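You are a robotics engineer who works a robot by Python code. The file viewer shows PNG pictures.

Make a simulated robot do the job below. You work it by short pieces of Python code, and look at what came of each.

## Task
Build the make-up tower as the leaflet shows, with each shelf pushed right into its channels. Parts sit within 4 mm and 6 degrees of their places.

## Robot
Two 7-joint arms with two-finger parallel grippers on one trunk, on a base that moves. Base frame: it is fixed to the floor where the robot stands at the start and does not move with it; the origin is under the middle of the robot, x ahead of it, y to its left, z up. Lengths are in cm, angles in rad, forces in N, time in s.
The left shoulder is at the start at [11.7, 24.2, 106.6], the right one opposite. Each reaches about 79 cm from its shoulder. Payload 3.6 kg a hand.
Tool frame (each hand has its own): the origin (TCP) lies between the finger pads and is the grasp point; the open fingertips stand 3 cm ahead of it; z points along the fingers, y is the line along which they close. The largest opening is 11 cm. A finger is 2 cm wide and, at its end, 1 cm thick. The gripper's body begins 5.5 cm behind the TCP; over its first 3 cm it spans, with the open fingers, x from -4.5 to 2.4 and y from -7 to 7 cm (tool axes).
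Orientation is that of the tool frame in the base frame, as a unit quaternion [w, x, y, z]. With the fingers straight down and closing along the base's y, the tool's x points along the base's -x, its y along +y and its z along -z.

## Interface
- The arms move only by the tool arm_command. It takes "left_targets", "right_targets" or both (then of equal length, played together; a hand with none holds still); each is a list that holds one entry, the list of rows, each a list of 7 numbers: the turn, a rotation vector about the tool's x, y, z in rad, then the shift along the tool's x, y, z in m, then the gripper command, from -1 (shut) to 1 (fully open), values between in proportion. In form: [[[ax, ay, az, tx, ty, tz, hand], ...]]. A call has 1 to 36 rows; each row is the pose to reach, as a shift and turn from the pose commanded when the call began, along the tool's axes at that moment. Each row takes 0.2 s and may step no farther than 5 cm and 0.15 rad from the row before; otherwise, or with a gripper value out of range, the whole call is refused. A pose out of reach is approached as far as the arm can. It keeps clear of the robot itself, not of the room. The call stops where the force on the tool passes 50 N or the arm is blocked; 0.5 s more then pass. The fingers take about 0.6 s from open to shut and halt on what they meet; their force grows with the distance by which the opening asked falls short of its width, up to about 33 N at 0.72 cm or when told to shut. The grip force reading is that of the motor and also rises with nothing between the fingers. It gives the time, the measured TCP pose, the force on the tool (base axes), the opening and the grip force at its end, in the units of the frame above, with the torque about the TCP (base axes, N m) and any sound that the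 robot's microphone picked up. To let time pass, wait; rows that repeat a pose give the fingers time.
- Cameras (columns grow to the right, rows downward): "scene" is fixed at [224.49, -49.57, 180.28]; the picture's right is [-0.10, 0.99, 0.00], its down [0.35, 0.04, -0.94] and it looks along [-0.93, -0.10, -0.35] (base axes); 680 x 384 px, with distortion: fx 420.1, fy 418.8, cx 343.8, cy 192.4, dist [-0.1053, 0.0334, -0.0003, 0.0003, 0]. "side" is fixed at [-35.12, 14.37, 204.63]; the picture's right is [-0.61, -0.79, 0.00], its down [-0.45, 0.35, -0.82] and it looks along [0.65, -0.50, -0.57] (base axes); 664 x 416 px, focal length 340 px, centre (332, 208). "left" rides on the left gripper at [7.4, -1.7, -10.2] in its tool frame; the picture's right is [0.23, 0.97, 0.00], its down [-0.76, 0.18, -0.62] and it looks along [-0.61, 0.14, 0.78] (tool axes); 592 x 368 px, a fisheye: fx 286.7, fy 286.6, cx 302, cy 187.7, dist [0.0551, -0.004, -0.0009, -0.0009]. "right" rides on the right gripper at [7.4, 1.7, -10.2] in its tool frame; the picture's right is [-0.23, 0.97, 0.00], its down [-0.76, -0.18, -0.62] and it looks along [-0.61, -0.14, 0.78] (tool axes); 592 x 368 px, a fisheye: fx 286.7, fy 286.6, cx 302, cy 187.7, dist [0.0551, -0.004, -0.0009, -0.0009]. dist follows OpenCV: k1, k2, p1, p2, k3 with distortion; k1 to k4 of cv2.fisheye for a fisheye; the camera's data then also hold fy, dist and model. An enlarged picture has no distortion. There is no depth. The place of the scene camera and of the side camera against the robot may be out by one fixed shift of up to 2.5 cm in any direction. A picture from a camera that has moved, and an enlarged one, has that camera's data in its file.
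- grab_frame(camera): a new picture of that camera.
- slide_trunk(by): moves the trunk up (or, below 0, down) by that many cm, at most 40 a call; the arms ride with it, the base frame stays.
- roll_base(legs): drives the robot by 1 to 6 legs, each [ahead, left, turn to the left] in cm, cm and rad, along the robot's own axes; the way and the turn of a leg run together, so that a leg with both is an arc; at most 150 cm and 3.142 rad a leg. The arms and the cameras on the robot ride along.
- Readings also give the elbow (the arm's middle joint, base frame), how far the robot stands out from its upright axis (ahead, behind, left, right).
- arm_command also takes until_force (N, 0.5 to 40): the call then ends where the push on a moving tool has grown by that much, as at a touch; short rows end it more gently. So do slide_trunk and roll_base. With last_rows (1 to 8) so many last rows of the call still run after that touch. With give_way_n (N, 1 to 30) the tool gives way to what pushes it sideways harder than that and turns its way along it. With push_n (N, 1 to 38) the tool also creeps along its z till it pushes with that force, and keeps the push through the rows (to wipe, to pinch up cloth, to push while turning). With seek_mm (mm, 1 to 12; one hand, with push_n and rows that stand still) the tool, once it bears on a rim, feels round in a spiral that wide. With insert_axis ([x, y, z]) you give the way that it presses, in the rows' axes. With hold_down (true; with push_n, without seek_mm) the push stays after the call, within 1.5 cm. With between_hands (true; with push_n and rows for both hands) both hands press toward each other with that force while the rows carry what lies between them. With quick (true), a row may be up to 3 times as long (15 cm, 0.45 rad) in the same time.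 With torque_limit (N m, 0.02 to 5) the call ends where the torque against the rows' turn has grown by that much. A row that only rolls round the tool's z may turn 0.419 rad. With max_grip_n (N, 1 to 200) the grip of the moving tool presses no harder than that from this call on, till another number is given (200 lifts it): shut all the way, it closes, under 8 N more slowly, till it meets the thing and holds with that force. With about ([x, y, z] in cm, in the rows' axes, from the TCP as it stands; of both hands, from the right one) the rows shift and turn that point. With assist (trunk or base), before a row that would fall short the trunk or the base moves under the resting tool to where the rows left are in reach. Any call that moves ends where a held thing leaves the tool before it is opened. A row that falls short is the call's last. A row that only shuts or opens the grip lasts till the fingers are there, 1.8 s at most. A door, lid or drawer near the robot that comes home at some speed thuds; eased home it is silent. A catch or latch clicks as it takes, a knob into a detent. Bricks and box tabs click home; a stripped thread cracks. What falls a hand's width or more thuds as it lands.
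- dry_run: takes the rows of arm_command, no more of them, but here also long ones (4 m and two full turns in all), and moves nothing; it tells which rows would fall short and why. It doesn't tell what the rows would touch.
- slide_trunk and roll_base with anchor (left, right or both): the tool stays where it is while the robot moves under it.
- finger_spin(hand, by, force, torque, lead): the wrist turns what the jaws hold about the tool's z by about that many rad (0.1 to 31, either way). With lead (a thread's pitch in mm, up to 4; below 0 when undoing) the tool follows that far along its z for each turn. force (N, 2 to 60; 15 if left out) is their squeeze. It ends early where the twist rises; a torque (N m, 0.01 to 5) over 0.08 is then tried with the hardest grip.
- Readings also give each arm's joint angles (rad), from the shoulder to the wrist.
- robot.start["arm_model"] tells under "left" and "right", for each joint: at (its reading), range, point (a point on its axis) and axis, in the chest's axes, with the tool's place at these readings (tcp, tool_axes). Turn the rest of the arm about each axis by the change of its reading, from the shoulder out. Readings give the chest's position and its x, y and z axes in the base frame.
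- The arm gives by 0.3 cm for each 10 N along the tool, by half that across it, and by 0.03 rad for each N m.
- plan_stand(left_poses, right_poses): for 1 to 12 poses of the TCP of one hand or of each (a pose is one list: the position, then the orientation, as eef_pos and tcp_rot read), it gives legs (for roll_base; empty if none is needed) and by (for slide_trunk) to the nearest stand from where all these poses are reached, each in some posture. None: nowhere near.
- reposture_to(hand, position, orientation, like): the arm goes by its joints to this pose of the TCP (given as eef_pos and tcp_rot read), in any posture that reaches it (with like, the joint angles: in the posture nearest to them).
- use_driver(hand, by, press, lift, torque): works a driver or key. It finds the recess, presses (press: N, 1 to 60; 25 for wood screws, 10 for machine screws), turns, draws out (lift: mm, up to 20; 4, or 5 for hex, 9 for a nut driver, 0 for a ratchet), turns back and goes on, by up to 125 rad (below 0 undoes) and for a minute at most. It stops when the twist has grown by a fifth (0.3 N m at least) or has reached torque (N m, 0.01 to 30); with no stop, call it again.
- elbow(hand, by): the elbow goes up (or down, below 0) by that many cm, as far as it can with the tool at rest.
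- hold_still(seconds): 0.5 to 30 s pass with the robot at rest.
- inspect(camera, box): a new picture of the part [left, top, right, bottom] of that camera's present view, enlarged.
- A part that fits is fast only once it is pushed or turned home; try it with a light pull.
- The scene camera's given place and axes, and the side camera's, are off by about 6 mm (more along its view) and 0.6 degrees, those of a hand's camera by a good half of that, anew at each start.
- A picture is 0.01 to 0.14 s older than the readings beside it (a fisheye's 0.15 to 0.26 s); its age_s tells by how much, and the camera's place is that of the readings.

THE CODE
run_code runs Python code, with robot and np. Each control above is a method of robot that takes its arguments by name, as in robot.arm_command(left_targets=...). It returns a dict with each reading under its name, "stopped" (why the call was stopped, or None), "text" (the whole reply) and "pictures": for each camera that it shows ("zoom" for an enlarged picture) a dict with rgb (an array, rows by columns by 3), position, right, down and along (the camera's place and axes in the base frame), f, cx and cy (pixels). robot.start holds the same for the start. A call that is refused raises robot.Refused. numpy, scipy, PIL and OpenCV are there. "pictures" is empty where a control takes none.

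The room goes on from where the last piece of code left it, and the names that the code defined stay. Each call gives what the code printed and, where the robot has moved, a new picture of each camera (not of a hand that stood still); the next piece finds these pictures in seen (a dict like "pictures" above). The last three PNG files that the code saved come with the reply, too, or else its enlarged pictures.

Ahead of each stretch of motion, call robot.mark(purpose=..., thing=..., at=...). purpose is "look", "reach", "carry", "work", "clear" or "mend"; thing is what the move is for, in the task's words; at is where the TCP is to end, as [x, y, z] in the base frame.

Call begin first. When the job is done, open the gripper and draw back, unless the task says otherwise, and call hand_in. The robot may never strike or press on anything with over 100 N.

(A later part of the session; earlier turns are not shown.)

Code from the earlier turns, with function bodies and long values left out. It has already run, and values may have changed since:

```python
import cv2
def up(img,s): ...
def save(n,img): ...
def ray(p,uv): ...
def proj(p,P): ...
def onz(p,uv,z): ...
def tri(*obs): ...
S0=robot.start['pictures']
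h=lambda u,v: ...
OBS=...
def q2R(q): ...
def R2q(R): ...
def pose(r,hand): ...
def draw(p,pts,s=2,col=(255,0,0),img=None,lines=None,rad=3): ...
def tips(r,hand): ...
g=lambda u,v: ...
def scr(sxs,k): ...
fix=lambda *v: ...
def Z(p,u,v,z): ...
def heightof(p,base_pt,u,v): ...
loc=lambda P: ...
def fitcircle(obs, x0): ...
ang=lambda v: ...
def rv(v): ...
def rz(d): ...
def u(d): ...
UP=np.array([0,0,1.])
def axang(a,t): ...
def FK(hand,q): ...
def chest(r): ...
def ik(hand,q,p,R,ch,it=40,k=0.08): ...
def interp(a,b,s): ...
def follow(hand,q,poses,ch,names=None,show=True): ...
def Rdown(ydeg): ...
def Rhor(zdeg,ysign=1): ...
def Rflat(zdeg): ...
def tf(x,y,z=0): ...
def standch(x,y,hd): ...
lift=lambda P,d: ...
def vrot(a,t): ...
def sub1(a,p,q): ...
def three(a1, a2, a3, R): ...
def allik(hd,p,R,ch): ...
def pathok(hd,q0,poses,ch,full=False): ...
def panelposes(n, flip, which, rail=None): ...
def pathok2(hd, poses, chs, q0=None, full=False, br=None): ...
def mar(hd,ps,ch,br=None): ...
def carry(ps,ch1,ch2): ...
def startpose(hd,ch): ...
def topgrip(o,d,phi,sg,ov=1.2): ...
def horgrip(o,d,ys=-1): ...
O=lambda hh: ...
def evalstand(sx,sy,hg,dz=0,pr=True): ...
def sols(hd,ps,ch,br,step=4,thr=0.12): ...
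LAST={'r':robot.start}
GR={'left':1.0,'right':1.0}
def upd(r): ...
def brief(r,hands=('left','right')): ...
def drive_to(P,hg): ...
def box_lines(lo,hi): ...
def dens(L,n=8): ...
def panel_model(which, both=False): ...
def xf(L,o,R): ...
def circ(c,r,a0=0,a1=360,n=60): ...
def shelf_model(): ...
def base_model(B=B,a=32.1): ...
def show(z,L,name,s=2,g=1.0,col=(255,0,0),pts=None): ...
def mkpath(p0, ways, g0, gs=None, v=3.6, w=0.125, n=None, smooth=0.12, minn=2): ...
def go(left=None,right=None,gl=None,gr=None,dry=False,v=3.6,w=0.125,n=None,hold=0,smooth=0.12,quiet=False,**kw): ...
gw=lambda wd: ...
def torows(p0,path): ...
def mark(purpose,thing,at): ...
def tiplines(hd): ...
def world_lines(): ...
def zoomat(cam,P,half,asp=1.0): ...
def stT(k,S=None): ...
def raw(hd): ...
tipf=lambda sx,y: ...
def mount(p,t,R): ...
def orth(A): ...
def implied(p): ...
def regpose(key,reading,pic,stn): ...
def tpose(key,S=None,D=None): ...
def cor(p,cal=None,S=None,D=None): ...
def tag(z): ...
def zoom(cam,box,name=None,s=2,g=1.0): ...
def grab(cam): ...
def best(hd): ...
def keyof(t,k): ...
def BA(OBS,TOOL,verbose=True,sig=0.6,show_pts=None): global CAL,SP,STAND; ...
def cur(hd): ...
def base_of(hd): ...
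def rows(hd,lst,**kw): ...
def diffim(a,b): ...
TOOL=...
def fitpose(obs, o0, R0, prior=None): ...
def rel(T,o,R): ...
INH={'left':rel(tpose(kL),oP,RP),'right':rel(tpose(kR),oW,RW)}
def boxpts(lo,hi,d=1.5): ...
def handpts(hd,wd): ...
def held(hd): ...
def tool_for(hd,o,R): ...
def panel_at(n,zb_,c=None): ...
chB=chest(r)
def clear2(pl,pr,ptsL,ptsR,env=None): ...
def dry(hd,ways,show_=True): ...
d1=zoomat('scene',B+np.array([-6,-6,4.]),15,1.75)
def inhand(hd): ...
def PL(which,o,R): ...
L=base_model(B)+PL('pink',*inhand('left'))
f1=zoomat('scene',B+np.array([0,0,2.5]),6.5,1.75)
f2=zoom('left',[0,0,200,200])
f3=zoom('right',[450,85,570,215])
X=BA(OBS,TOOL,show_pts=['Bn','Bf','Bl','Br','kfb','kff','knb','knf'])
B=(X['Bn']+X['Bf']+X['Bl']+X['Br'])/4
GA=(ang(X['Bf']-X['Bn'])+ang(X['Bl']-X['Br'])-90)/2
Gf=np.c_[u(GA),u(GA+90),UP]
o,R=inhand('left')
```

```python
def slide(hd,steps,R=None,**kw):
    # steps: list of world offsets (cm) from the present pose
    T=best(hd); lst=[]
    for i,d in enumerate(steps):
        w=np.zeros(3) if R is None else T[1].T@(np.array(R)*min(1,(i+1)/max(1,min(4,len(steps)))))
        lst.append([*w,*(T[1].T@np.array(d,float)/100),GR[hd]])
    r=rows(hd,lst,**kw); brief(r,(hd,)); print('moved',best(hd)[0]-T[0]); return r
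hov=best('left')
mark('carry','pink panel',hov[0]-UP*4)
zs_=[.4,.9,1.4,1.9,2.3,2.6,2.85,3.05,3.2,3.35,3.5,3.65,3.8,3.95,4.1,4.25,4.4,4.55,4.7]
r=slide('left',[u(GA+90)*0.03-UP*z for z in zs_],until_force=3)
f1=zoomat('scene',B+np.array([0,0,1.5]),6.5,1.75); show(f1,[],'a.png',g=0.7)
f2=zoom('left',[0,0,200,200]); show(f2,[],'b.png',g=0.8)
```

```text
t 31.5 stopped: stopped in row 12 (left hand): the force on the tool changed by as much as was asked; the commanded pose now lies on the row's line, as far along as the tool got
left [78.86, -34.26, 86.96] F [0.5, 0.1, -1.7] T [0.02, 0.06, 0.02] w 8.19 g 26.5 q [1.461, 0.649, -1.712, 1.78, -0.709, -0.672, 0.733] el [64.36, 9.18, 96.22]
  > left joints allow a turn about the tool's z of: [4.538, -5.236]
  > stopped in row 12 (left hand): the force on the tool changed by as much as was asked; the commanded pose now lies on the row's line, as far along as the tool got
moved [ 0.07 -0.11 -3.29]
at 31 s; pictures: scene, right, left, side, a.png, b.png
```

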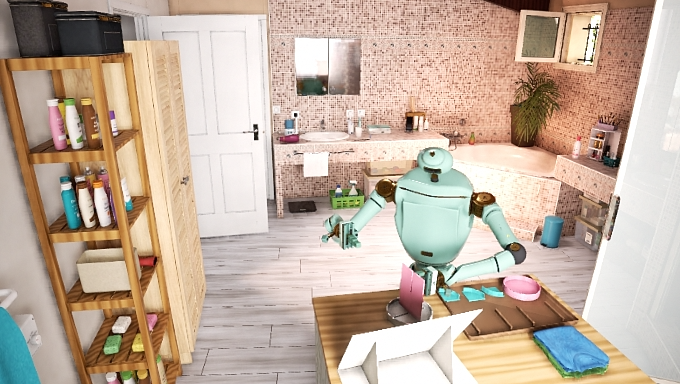

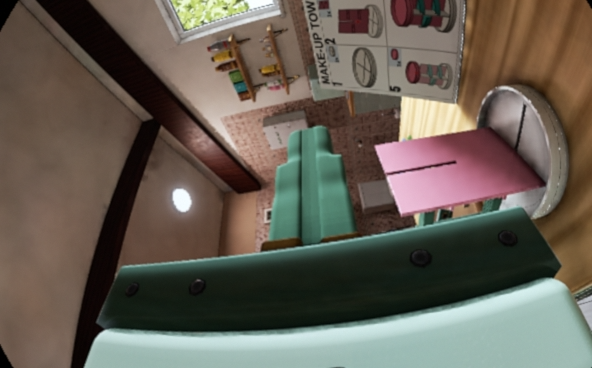

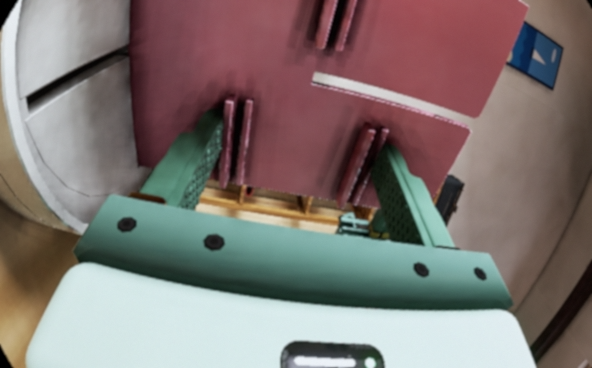

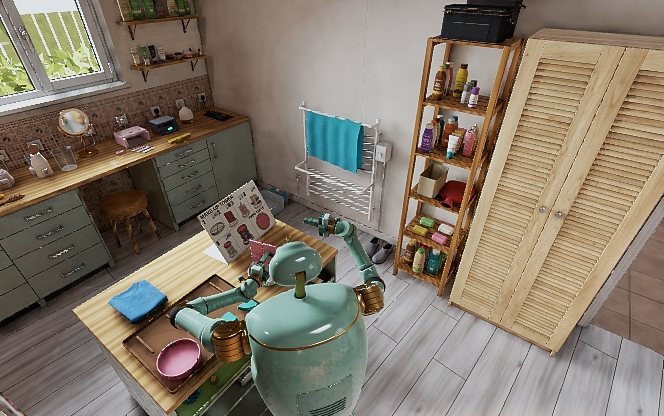

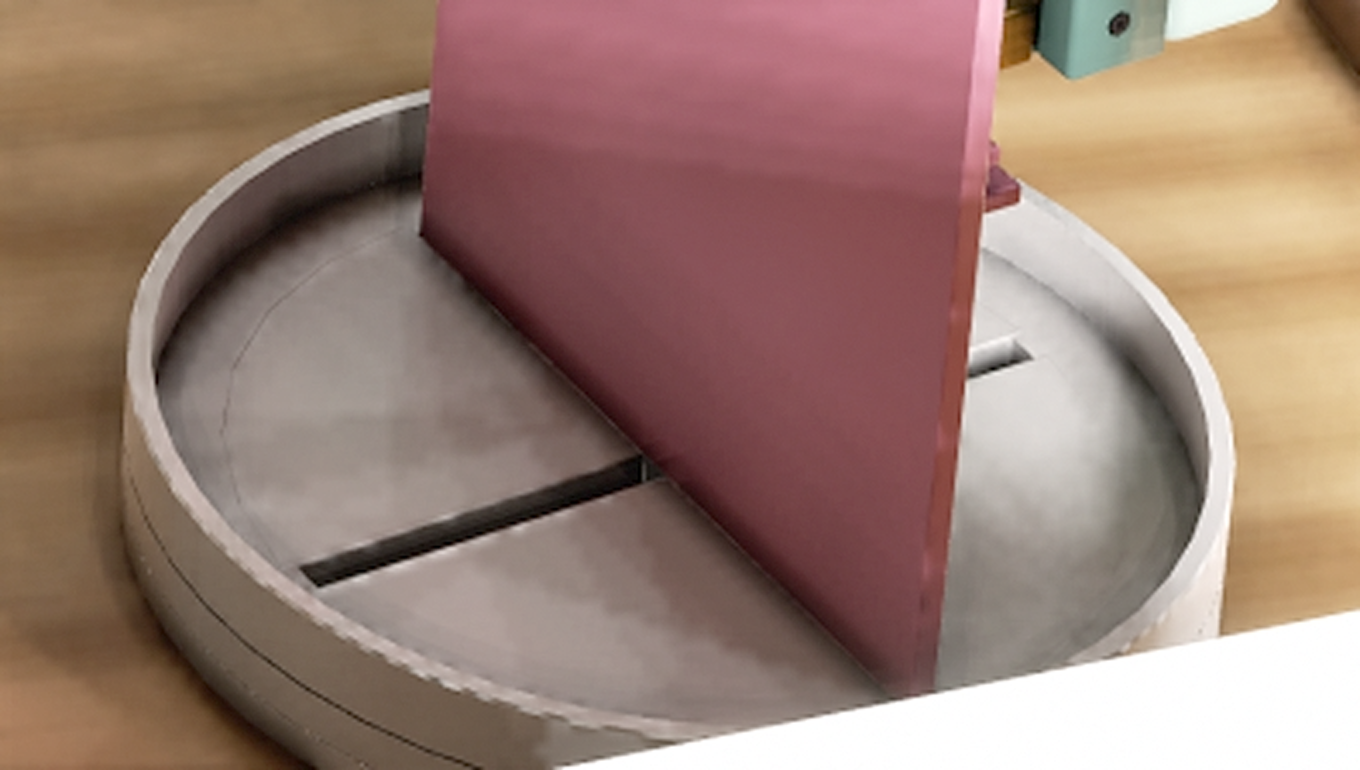

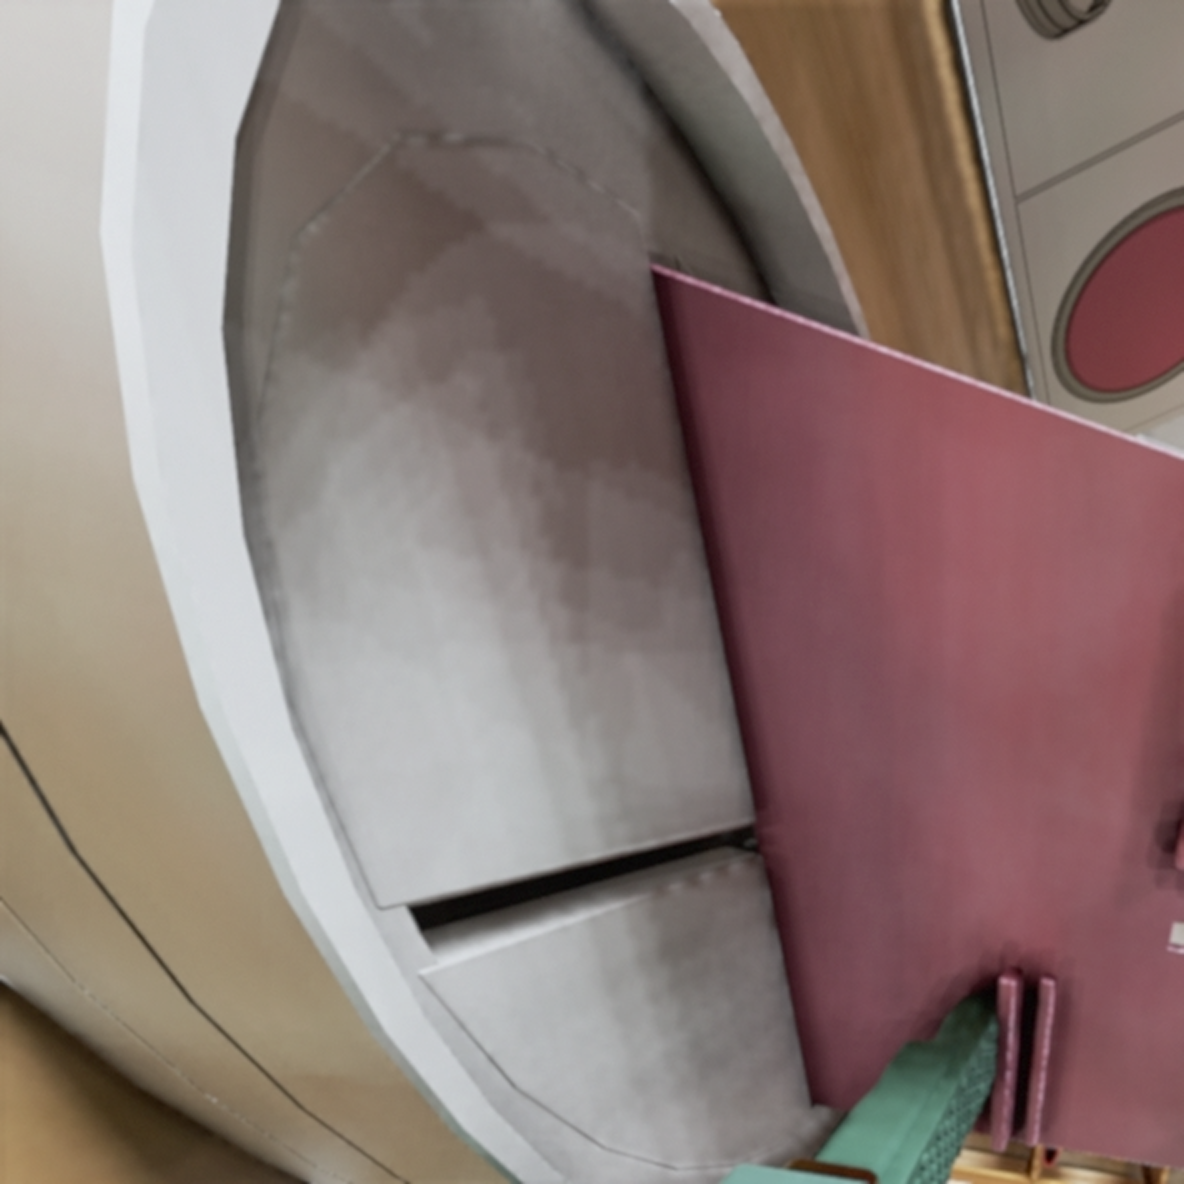

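```python
Pn=B-u(GA)*7.2; Pf=B+u(GA)*7.2
g1=zoomat('right',Pn,1.6); g2=zoomat('right',Pf,1.8); g3=zoomat('left',Pf,1.0); g4=zoomat('scene',Pn,1.6); g5=zoomat('left',Pn,1.5)
def sq(z,g=0.7):
    im=z['rgb']; H_,W_=im.shape[:2]; m=min(H_,W_); im=im[(H_-m)//2:(H_+m)//2,(W_-m)//2:(W_+m)//2]
    im=im.astype(float); lo,hi=np.percentile(im,0.5),np.percentile(im,99.5); im=np.clip((im-lo)/(hi-lo),0,1)
    return cv2.resize((255*im**g).astype(np.uint8),(592,592),interpolation=cv2.INTER_CUBIC)
save('a.png',np.hstack([sq(g1),sq(g4),sq(g5)])); save('b.png',np.hstack([sq(g2),sq(g3)]))
```

```text
Traceback (most recent call last):
  File "code48", line 2, in <module>
    g1=zoomat('right',Pn,1.6); g2=zoomat('right',Pf,1.8); g3=zoomat('left',Pf,1.0); g4=zoomat('scene',Pn,1.6); g5=zoomat('left',Pn,1.5)
                                                             ~~~~~~^^^^^^^^^^^^^^^
  File "code28", line 7, in zoomat
    return zoom(cam,[max(0,c[0]-hh*asp),max(0,c[1]-hh),min(W_,c[0]+hh*asp),min(H_,c[1]+hh)])
  File "code31", line 29, in zoom
    def zoom(cam,box,name=None,s=2,g=1.0): return tag(_zoom0(cam,box,name,s,g))
                                                      ~~~~~~^^^^^^^^^^^^^^^^^^
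  File "code10", line 4, in zoom
    z=robot.inspect(camera=cam, box=[float(b) for b in box])['pictures']['zoom']; z['cam']=cam
      ~~~~~~~~~~~~~^^^^^^^^^^^^^^^^^^^^^^^^^^^^^^^^^^^^^^^^^
Refused: -81.35106813830922 is not a number from 0 to 368
at 31 s; pictures: 168_zoom.png, 170_zoom.png
```

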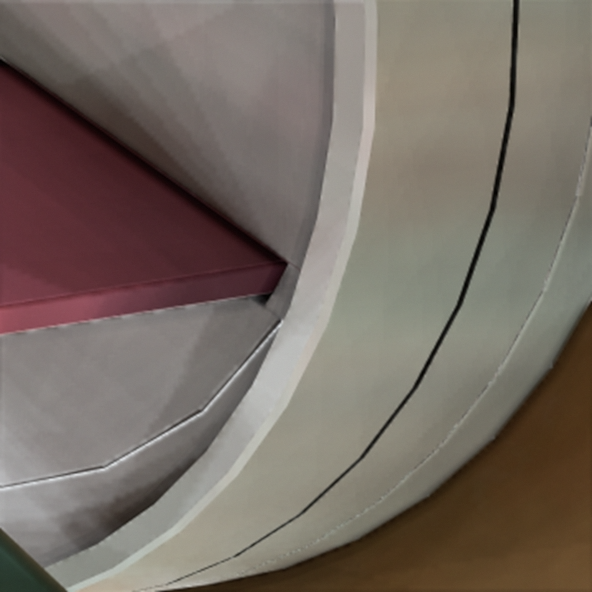

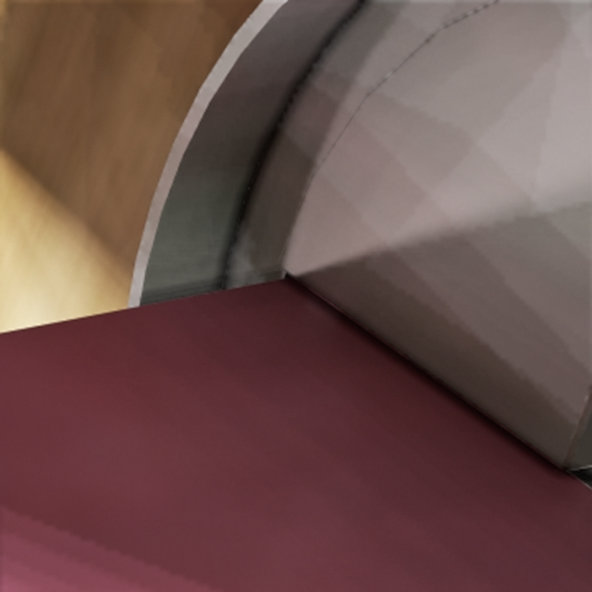

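```python
def zoomat(cam,P,half,asp=1.0):
    p=S0[cam] if cam in('scene','side') else grab(cam); p['cam']=cam
    c=proj(cor(p),P)[0]; d=np.linalg.norm(P-p['position']); hh=half*p['f']/d
    H_,W_=p['rgb'].shape[:2]
    c=np.clip(c,[2,2],[W_-2,H_-2])
    return zoom(cam,[max(0,c[0]-hh*asp),max(0,c[1]-hh),min(W_,c[0]+hh*asp),min(H_,c[1]+hh)])
P,e=tri((cor(f1),h(419,235)),(cor(g1),(287,262))); print((P-B)@Gf,e)
for nm,p,uv,z in[('near back',g1,(287,262),77.32),('near front',g1,(270,293),77.32),('groove front corner',g1,(270,306),77.32),('far back',g2,(286,277),77.32),('scene near back',f1,h(419,235),77.32),('left far front',f2,h(652,267),77.32)]:
    print(nm,(onz(cor(p),uv,z)-B)@Gf)
g4=zoomat('scene',Pn,1.6); g3=zoom('left',[100,0,160,30])
save('a.png',np.hstack([sq(g1),sq(g4),sq(g3)]))
```

```text
[-7.03 -0.4   0.06] [0.01, 0.01]
near back [-6.92 -0.3  -0.08]
near front [-6.93  0.19 -0.08]
groove front corner [-7.01  0.34 -0.08]
far back [ 7.58 -0.22 -0.08]
scene near back [-7.2  -0.27 -0.08]
left far front [ 7.16 -0.11 -0.08]
Traceback (most recent call last):
  File "code49", line 11, in <module>
    save('a.png',np.hstack([sq(g1),sq(g4),sq(g3)]))
                            ^^
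NameError: name 'sq' is not defined
at 31 s; pictures: 172_zoom.png, 173_zoom.png
```

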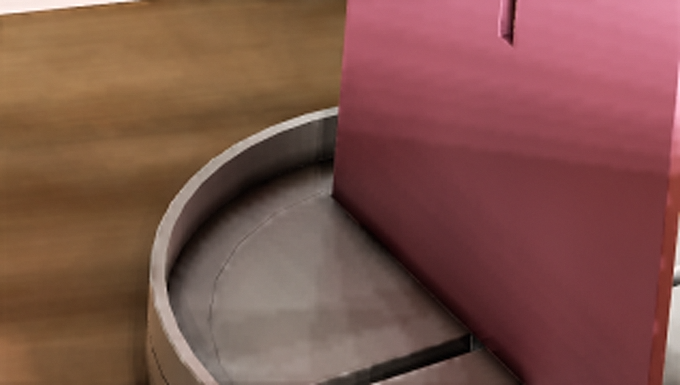

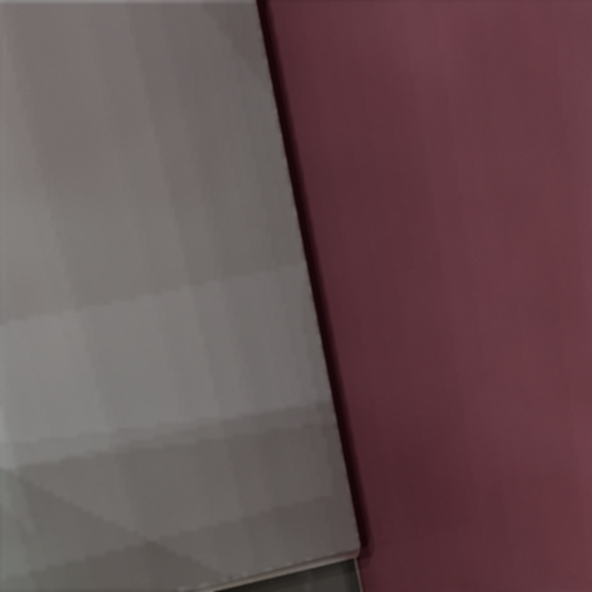

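```python
def sq(z,g=0.7):
    im=z['rgb']; H_,W_=im.shape[:2]; m=min(H_,W_); im=im[(H_-m)//2:(H_+m)//2,(W_-m)//2:(W_+m)//2]
    im=im.astype(float); lo,hi=np.percentile(im,0.5),np.percentile(im,99.5); im=np.clip((im-lo)/(hi-lo),0,1)
    return cv2.resize((255*im**g).astype(np.uint8),(592,592),interpolation=cv2.INTER_CUBIC)
mark('work','pink panel',best('left')[0]-UP*0.8)
r=slide('left',[u(GA+90)*0.09-UP*z for z in (0,.1,.2,.32,.44,.56,.68,.8,.92,1.04,1.16,1.28,1.4)],until_force=5)
print('total down',(best('left')[0]-hov[0])@Gf)
f1=zoomat('scene',B+np.array([0,0,1.5]),6.5,1.75); show(f1,[],'a.png',g=0.7)
g1=zoomat('right',Pn,1.6); f2=zoom('left',[0,0,200,200]); save('b.png',np.hstack([sq(g1),sq(f2)]))
```

```text
t 34.2 stopped: stopped in row 11 (left hand): the force on the tool changed by as much as was asked; the commanded pose now lies on the row's line, as far along as the tool got
left [78.72, -34.21, 86.16] F [0.1, 0.3, -0.6] T [0.02, -0.02, 0.02] w 8.19 g 26.8 q [1.433, 0.648, -1.7, 1.768, -0.754, -0.67, 0.754] el [64.27, 8.81, 95.44]
  > left joints allow a turn about the tool's z of: [4.538, -5.236]
  > stopped in row 11 (left hand): the force on the tool changed by as much as was asked; the commanded pose now lies on the row's line, as far along as the tool got
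moved [-0.14  0.11 -0.68]
total down [-0.06  0.04 -3.97]
at 34 s; pictures: scene, left, side, a.png, b.png
```

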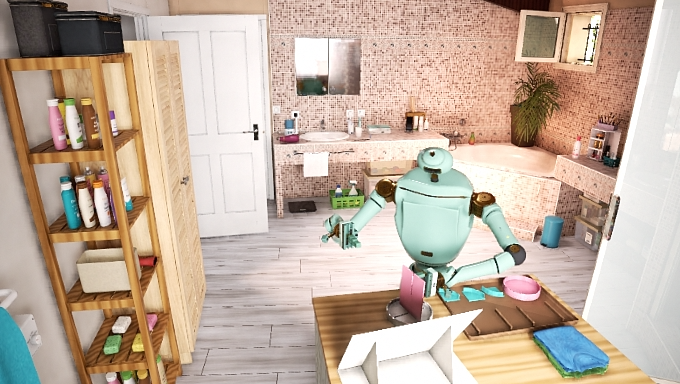

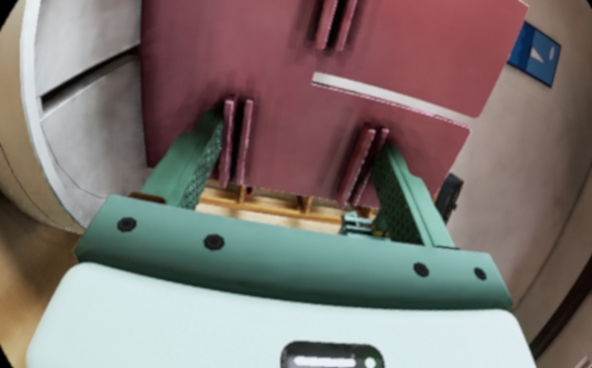

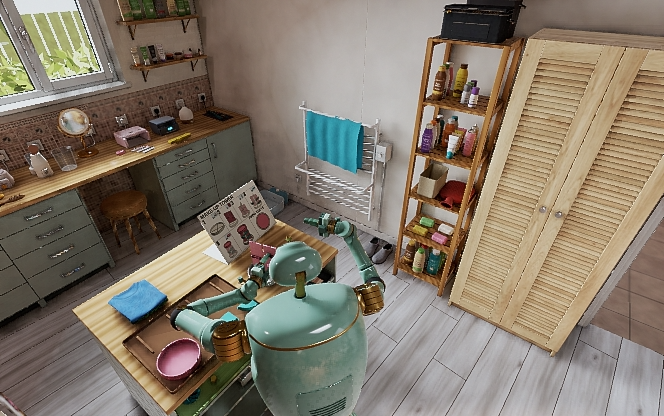

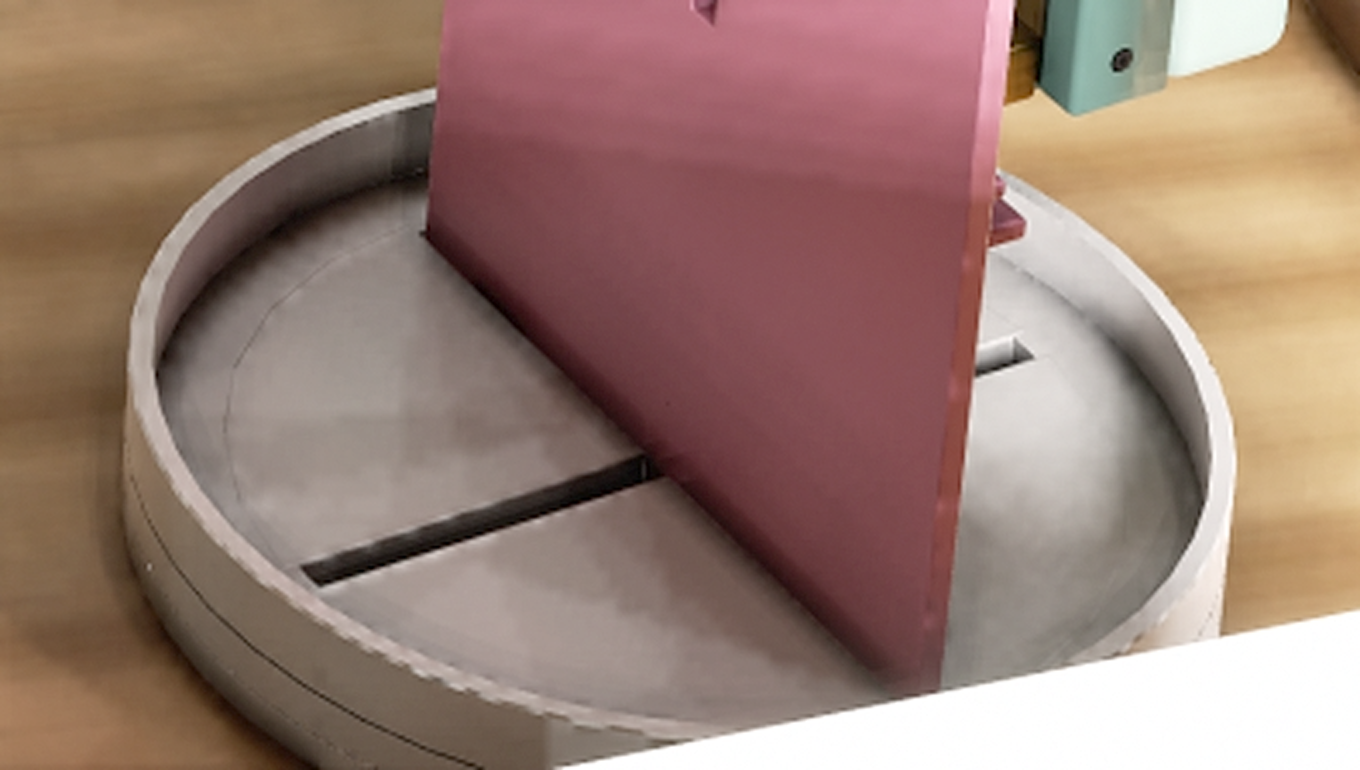

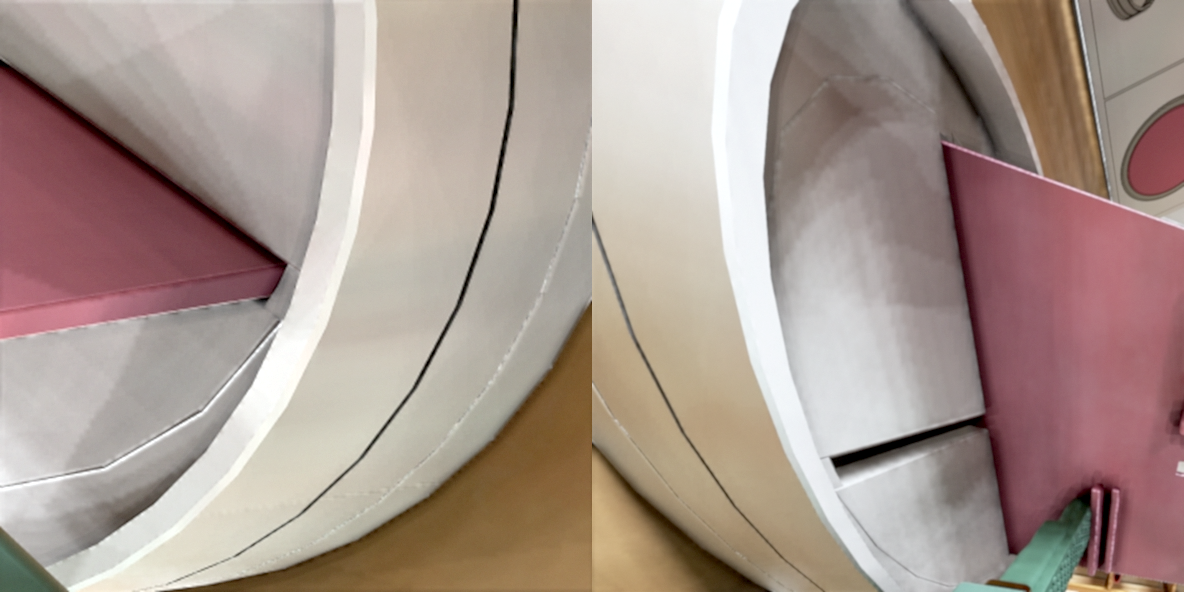

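```python
r=slide('left',[-UP*z for z in (.06,.12,.18,.24,.3,.36,.42)],until_force=9)
print('total down',(best('left')[0]-hov[0])@Gf)
mark('clear','pink panel',best('left')[0]+u(122)*8)
r=rows('left',[[0,0,0,0,0,0,gw(8.8)],[0,0,0,0,0,-0.001,gw(9.3)],[0,0,0,0,0,-0.002,gw(9.3)]]); brief(r,('left',))
k1=zoomat('scene',B+UP*9,12,1.75); show(k1,PL('pink',*panel_at(GA+90,76.6)),'a.png',g=0.8)
```

```text
t 36.5 stopped: stopped in row 7 (left hand): the force on the tool changed by as much as was asked; the commanded pose now lies on the row's line, as far along as the tool got
left [78.71, -34.2, 86.14] F [-0.7, -0.2, 2.1] T [0.01, 0.02, 0.01] w 8.19 g 26.7 q [1.424, 0.646, -1.693, 1.763, -0.764, -0.668, 0.757] el [63.91, 8.93, 95.54]
  > left joints allow a turn about the tool's z of: [4.538, -5.236]
  > stopped in row 7 (left hand): the force on the tool changed by as much as was asked; the commanded pose now lies on the row's line, as far along as the tool got
moved [ 0.03 -0.04 -0.1 ]
total down [-0.06 -0.   -4.06]
t 37.5 stopped: None
left [78.64, -33.96, 86.24] F [-0.4, 0.5, -0.5] T [0.02, 0.03, 0.0] w 9.32 g 0.1 q [1.433, 0.653, -1.698, 1.775, -0.737, -0.667, 0.737] el [64.23, 9.05, 95.33]
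  > left joints allow a turn about the tool's z of: [4.538, -5.236]
at 38 s; pictures: scene, left, side, a.png
```

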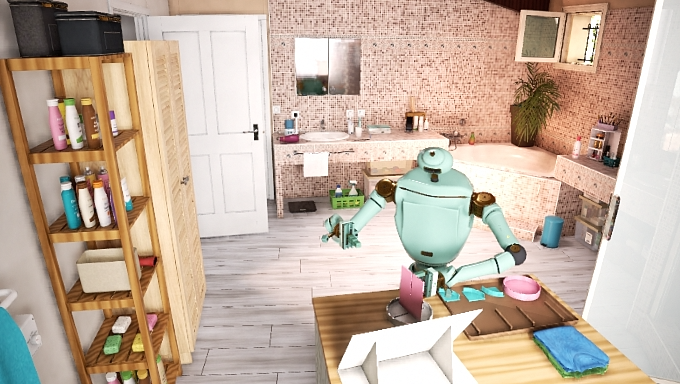

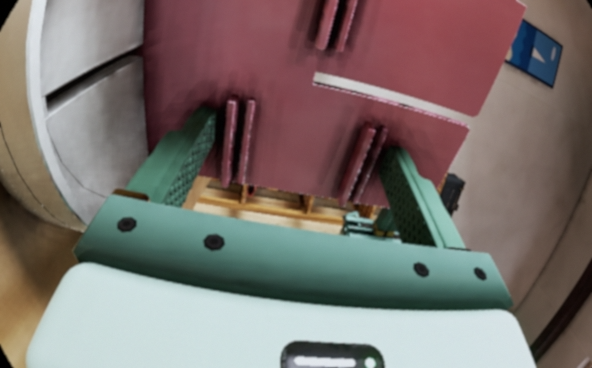

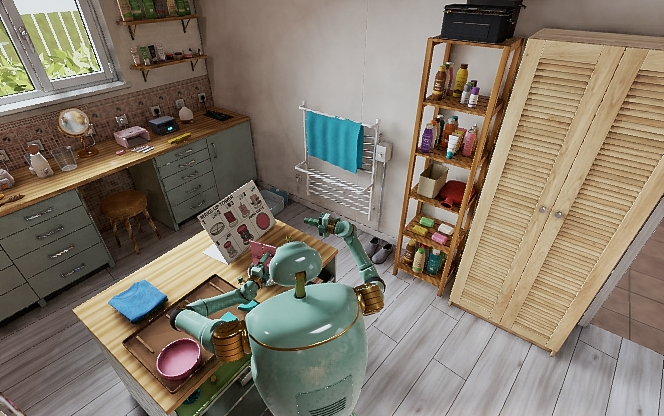

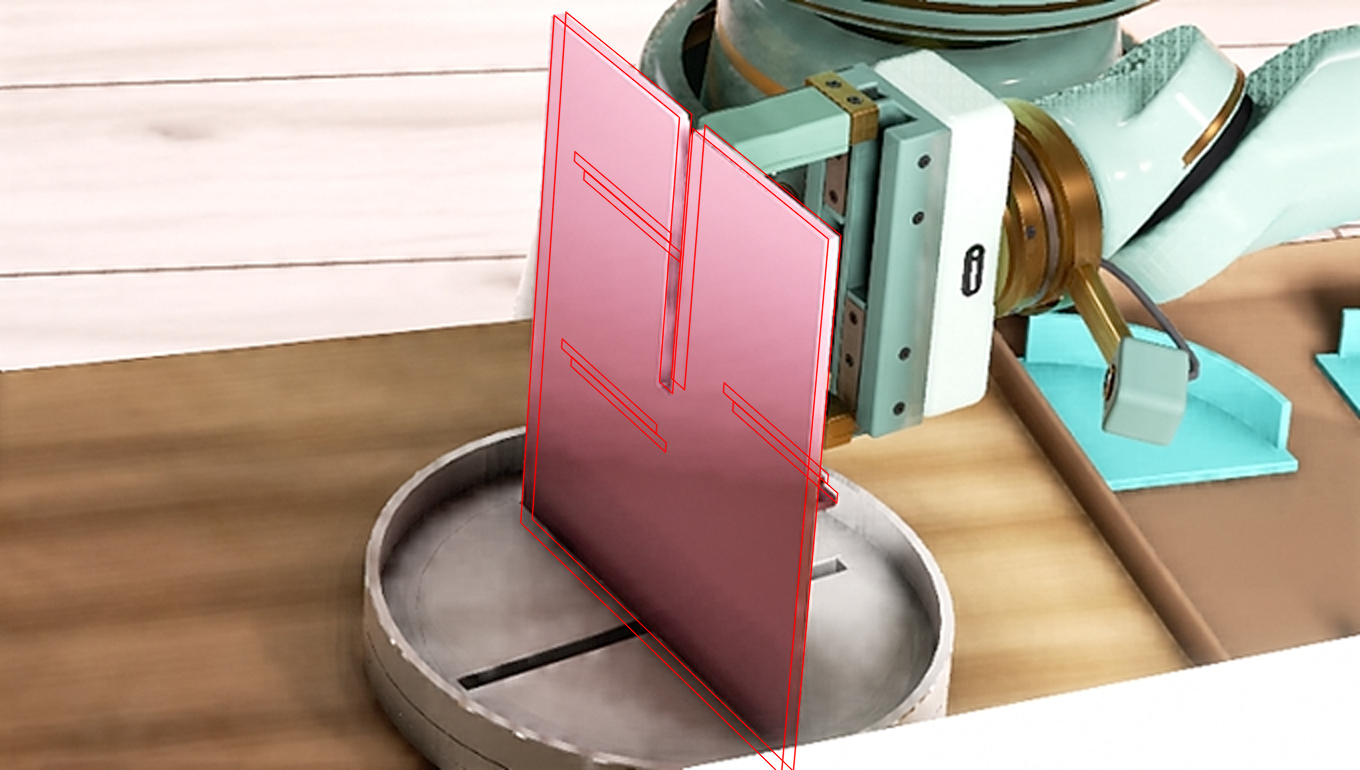

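```python
print(LAST['r']['trunk travel left (down, up)'],LAST['r']['chest position'],LAST['r']['robot x, y, heading'])
for z in(3,4.5,6,8,10,14,20):
    for yd in (72,):
        r=robot.plan_stand(right_poses=[[40.,-58.,float(z)]+R2q(Rdown(yd))]); print(z,r['text'].replace('\n',' | '))
```

```text
[-18.4, 57.9] [27.08, -22.08, 106.99] [17.91, -19.6, -0.302]
3 legs: None | by: None
4.5 legs: None | by: None
6 legs: None | by: None
8 legs: None | by: None
10 legs: None | by: None
14 legs: None | by: None
20 legs: None | by: None
at 38 s; pictures: scene, side
```

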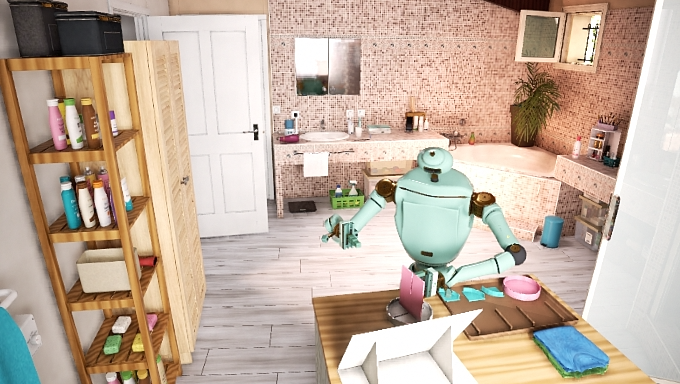

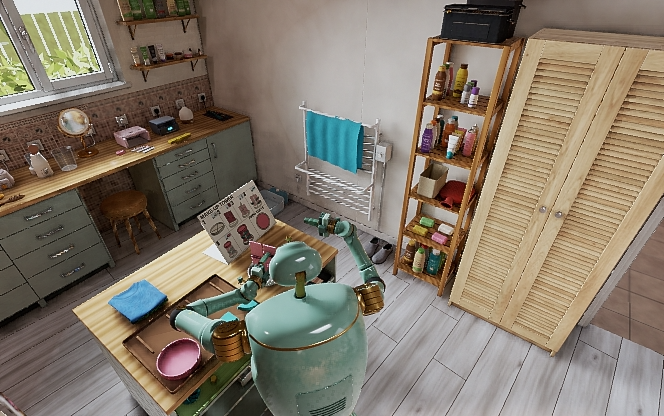

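```python
x0_,y0_,th=LAST['r']['robot x, y, heading']; Rb=axang(UP,th)
for z in(4,8,12,16,20,25,30,40):
    out=[]
    for (a,l) in((20,-35),(35,-25),(10,-40)):
        P=np.array([x0_,y0_,z])+Rb@np.array([a,l,0])
        for yd in (72,162):
            r=robot.plan_stand(right_poses=[[*map(float,P)]+R2q(Rdown(yd))]); out.append((a,l,yd,r.get('legs'),r.get('by')))
    print(z,[o for o in out if o[4] is not None])
```

```text
4 []
8 []
12 []
16 []
20 [(20, -35, 72, [[-7.5, -22.5, 0.0], [0.0, 0.0, 0.524]], -10.0), (10, -40, 162, [[-7.5, -15.0, 0.0]], -10.0)]
25 [(20, -35, 72, [[0.0, -7.5, 0.0]], -10.0), (20, -35, 162, [[0.0, -7.5, 0.0]], -10.0), (35, -25, 72, [[7.5, 0.0, 0.0]], -10.0), (35, -25, 162, [[7.5, 0.0, 0.0]], -10.0), (10, -40, 72, [[-7.5, -15.0, 0.0]], -10.0), (10, -40, 162, [[-7.5, -15.0, 0.0]], -10.0)]
30 [(20, -35, 72, [], -10.0), (20, -35, 162, [], -10.0), (35, -25, 72, [[7.5, 0.0, 0.0]], -10.0), (35, -25, 162, [[7.5, 0.0, 0.0]], -10.0), (10, -40, 72, [[0.0, -7.5, 0.0]], -10.0), (10, -40, 162, [[0.0, -7.5, 0.0]], -10.0)]
40 [(20, -35, 72, [], -10.0), (20, -35, 162, [], -10.0), (35, -25, 72, [], -10.0), (35, -25, 162, [], -10.0), (10, -40, 72, [], -10.0), (10, -40, 162, [], -10.0)]
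at 38 s; pictures: scene, side
```

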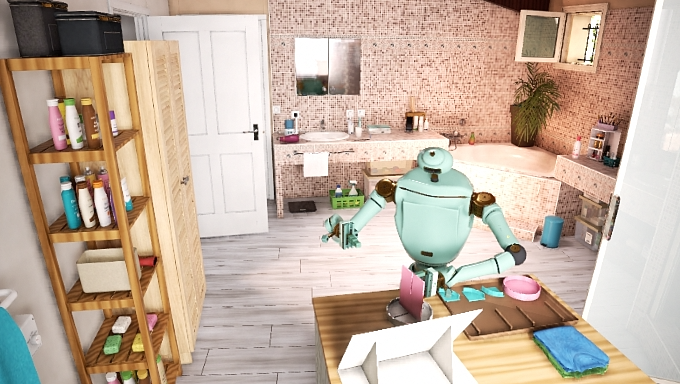

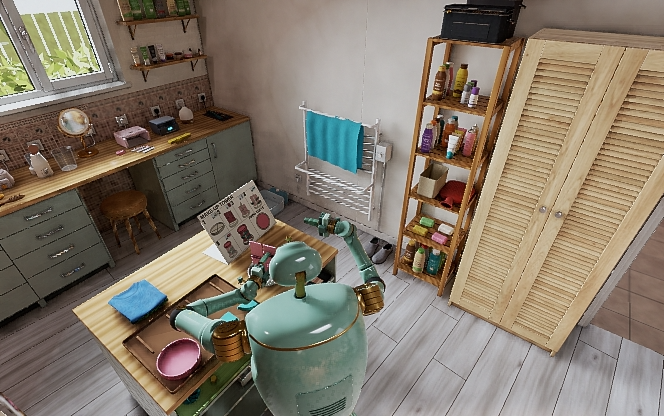

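```python
def Rzx(z,x):
    z=np.array(z,float); z/=np.linalg.norm(z); x=np.array(x,float); x-=(x@z)*z; x/=np.linalg.norm(x); return np.c_[x,np.cross(z,x),z]
def dirn(hd_,pitch): return u(hd_)*np.cos(np.radians(pitch))+UP*np.sin(np.radians(pitch))
l0=best('left'); r0=best('right')
wl=[(l0[0]+u(122)*4+UP*0.3,l0[1]),(l0[0]+u(135)*12+UP*14,l0[1])]
look=(np.array([55.,-54,90]),Rzx(dirn(15,-62),UP))
for xx in (UP,u(-75)):
    look=(np.array([55.,-54,90]),Rzx(dirn(15,-62),xx)); print(pathok2('right',[r0,look],chB,q0=LAST['r']['right_joint angles'],full=True))
look=(np.array([55.,-54,90]),Rzx(dirn(-10,-62),UP))
print(pathok2('right',[r0,look],chB,q0=LAST['r']['right_joint angles'],full=True))
_=go(left=wl,right=[look],gr=[0.7],dry=True)
```

```text
0 [ 1.05  0.74 -0.46  1.69 -1.64  0.71  0.79] [ 34. -70.  91.]
   1 [ 2.63  1.07 -2.46  2.41 -2.07  0.96  0.54] [ 27. -75. 117.]
0.1
   0 [ 1.05  0.74 -0.46  1.69 -1.64  0.71  0.79] [ 34. -70.  91.]
   1 [ 2.63  1.07 -2.46  2.41 -2.07  0.96  2.11] [ 27. -75. 117.]
0.1
   0 [ 1.05  0.74 -0.46  1.69 -1.64  0.71  0.79] [ 34. -70.  91.]
   1 [ 2.66  0.88 -2.48  2.47 -2.28  1.12  1.19] [ 30. -73. 120.]
0.05
16 rows: every row is in reach
at 38 s; pictures: scene, side
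```

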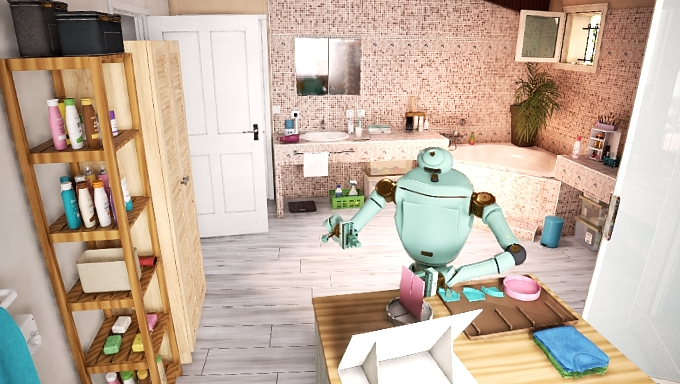

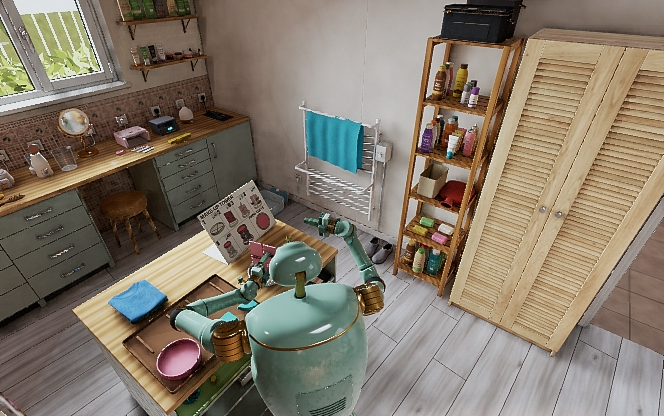

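```python
look=(np.array([57.,-58,86]),Rzx(dirn(5,-63),UP))
mark('mend','white panel',look[0])
r=go(left=wl,right=[look],gr=[0.7])
p=grab('right'); save('a.png',up(p['rgb'],2.5))
```

```text
left err [0.12 0.03 0.09] rot deg [-0.   -0.02 -0.01]
right err [-0.13  0.04  0.09] rot deg [ 0.1  -0.17  0.11]
t 41.6 stopped: None
left [70.27, -25.42, 100.27] F [0.9, -0.2, -0.3] T [-0.02, 0.02, 0.02] w 9.32 g 0.1 q [1.749, 1.038, -1.733, 2.423, -0.162, -0.82, 0.412] el [60.93, 19.29, 104.41]
right [56.87, -57.96, 86.21] F [0.1, -0.6, 0.1] T [0.0, 0.02, 0.0] w 9.61 g 0.1 q [1.098, 1.14, -0.855, 2.307, -2.566, 1.669, 0.145] el [25.07, -75.83, 97.8]
  > left joints allow a turn about the tool's z of: [4.189, -4.538]
  > right joints allow a turn about the tool's z of: [3.142, -3.316]
at 42 s; pictures: scene, right, left, side, a.png
```

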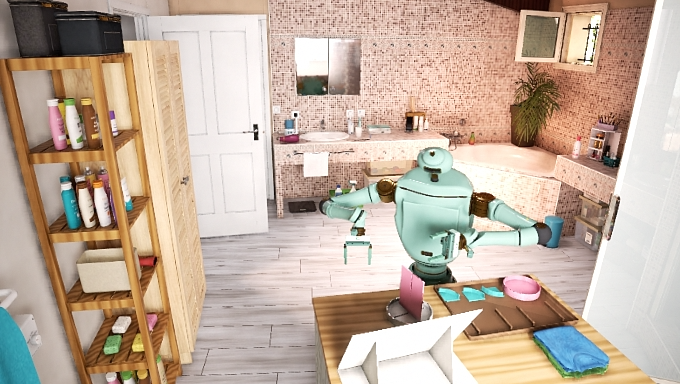

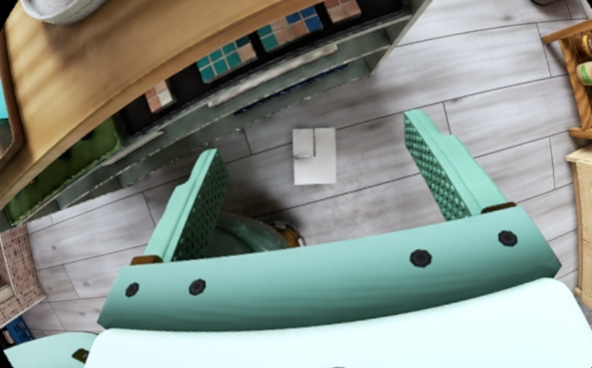

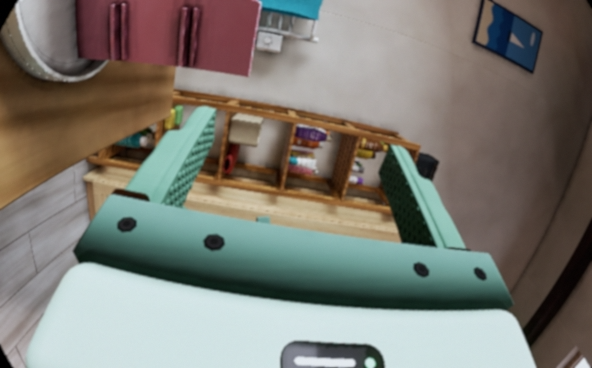

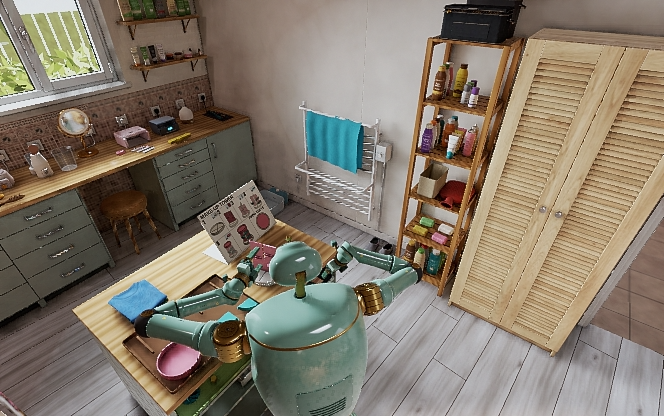

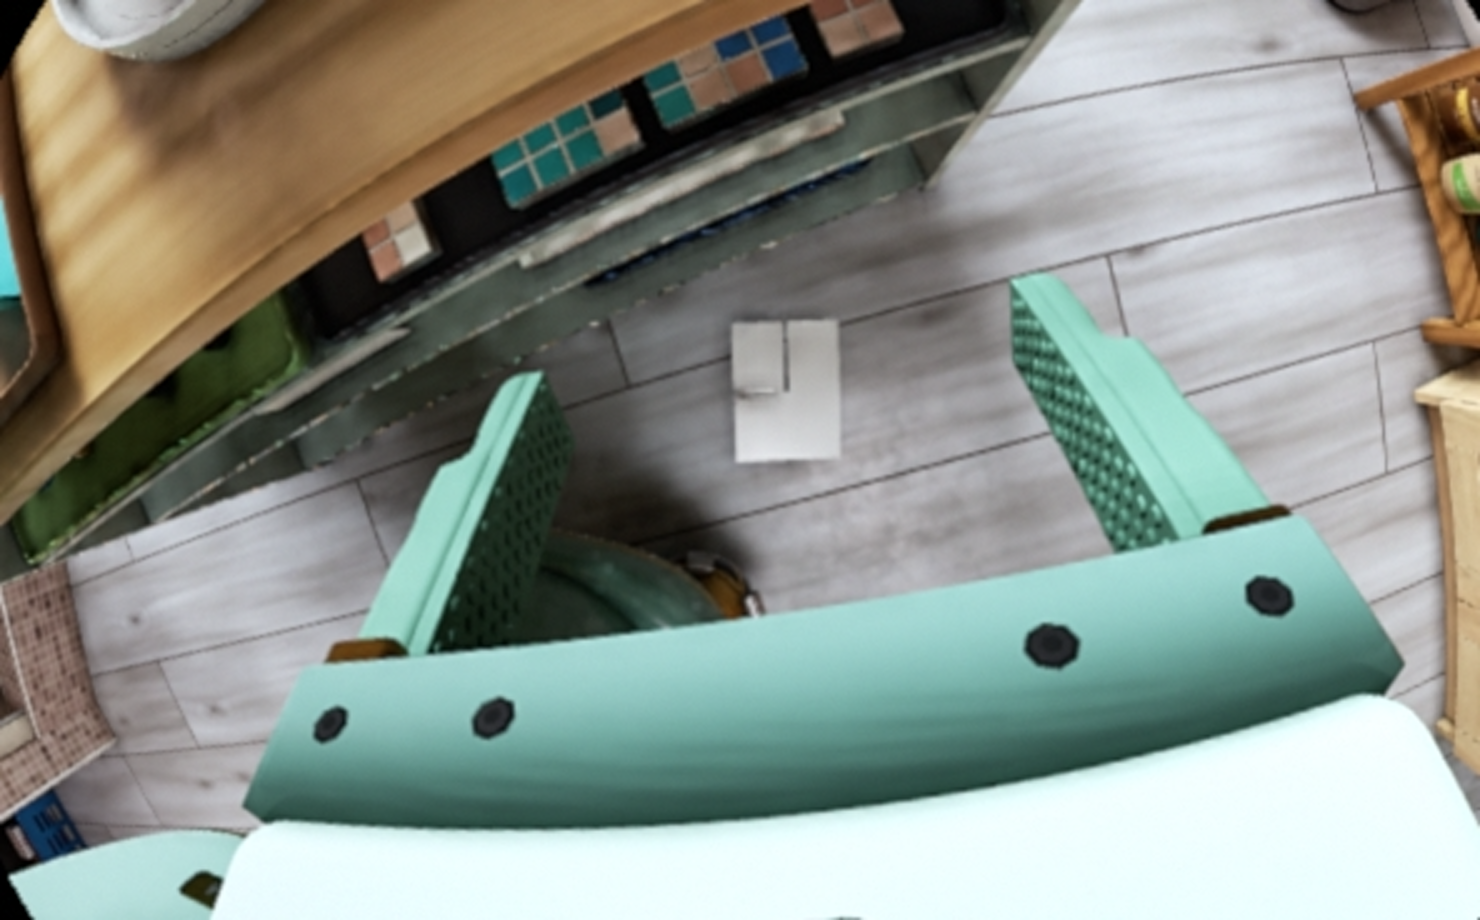

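```python
w1=zoom('right',[270,110,360,200],'a.png',g=1.0)
w2=zoom('right',[120,0,440,260],'b.png',g=0.7)
def dry1(hd,T):
    p0=best(hd); r=robot.dry_run(**{hd+'_targets':[torows(p0,[(T[0],T[1],GR[hd])])]}); return r['text']
for z in(4,7,9,11,14):
    for (a,l) in((18,-28),(26,-27),(34,-25)):
        P=np.array([x0_,y0_,z])+Rb@np.array([a,l,0]); print(z,a,l,dry1('right',(P,Rdown(-107))))
```

```text
4 18 -28 right hand would fall short: row 1 (row 1: joint 5 at its end (1 is at the shoulder); short by 67.0 cm and 0.454 rad; no clear posture reaches the last pose from here; with assist the robot looks for a place from which the rows are in reach)
4 26 -27 right hand would fall short: row 1 (row 1: joint 5 at its end (1 is at the shoulder); short by 61.4 cm and 0.436 rad; no clear posture reaches the last pose from here; with assist the robot looks for a place from which the rows are in reach)
4 34 -25 right hand would fall short: row 1 (row 1: the arm is stretched; short by 29.2 cm and 0.209 rad; no clear posture reaches the last pose from here; with assist the robot looks for a place from which the rows are in reach)
7 18 -28 right hand would fall short: row 1 (row 1: joint 5 at its end (1 is at the shoulder); short by 64.3 cm and 0.471 rad; no clear posture reaches the last pose from here; with assist the robot looks for a place from which the rows are in reach)
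7 26 -27 right hand would fall short: row 1 (row 1: joint 5 at its end (1 is at the shoulder); short by 58.6 cm and 0.436 rad; no clear posture reaches the last pose from here; with assist the robot looks for a place from which the rows are in reach)
7 34 -25 right hand would fall short: row 1 (row 1: the arm is stretched; short by 26.4 cm and 0.192 rad; no clear posture reaches the last pose from here; with assist the robot looks for a place from which the rows are in reach)
9 18 -28 right hand would fall short: row 1 (row 1: joint 5 at its end (1 is at the shoulder); short by 62.5 cm and 0.454 rad; no clear posture reaches the last pose from here; with assist the robot looks for a place from which the rows are in reach)
9 26 -27 right hand would fall short: row 1 (row 1: joint 5 at its end (1 is at the shoulder); short by 56.6 cm and 0.436 rad; no clear posture reaches the last pose from here; with assist the robot looks for a place from which the rows are in reach)
9 34 -25 right hand would fall short: row 1 (row 1: the arm is stretched; short by 24.2 cm and 0.192 rad; no clear posture reaches the last pose from here; with assist the robot looks for a place from which the rows are in reach)
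11 18 -28 right hand would fall short: row 1 (row 1: joint 5 at its end (1 is at the shoulder); short by 60.6 cm and 0.454 rad; no clear posture reaches the last pose from here; with assist the robot looks for a place from which the rows are in reach)
11 26 -27 right hand would fall short: row 1 (row 1: joint 5 at its end (1 is at the shoulder); short by 54.8 cm and 0.419 rad; no clear posture reaches the last pose from here; with assist the robot looks for a place from which the rows are in reach)
11 34 -25 right hand would fall short: row 1 (row 1: the arm is stretched; short by 22.1 cm and 0.175 rad; no clear posture reaches the last pose from here; with assist the robot looks for a place from which the rows are in reach)
14 18 -28 right hand would fall short: row 1 (row 1: joint 5 at its end (1 is at the shoulder); short by 58.5 cm and 0.454 rad; the last pose is in reach with the trunk moved by -15.0 cm; with assist the robot looks for a place from which the rows are in reach)
14 26 -27 right hand would fall short: row 1 (row 1: joint 5 at its end (1 is at the shoulder); short by 52.0 cm and 0.419 rad; the last pose is in reach with the trunk moved by -15.0 cm; with assist the robot looks for a place from which the rows are in reach)
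14 34 -25 right hand would fall short: row 1 (row 1: the arm is stretched; short by 19.0 cm and 0.157 rad; the last pose is in reach with the trunk moved by -15.0 cm; with assist the robot looks for a place from which the rows are in reach)
at 42 s; pictures: scene, side, a.png, b.png
```

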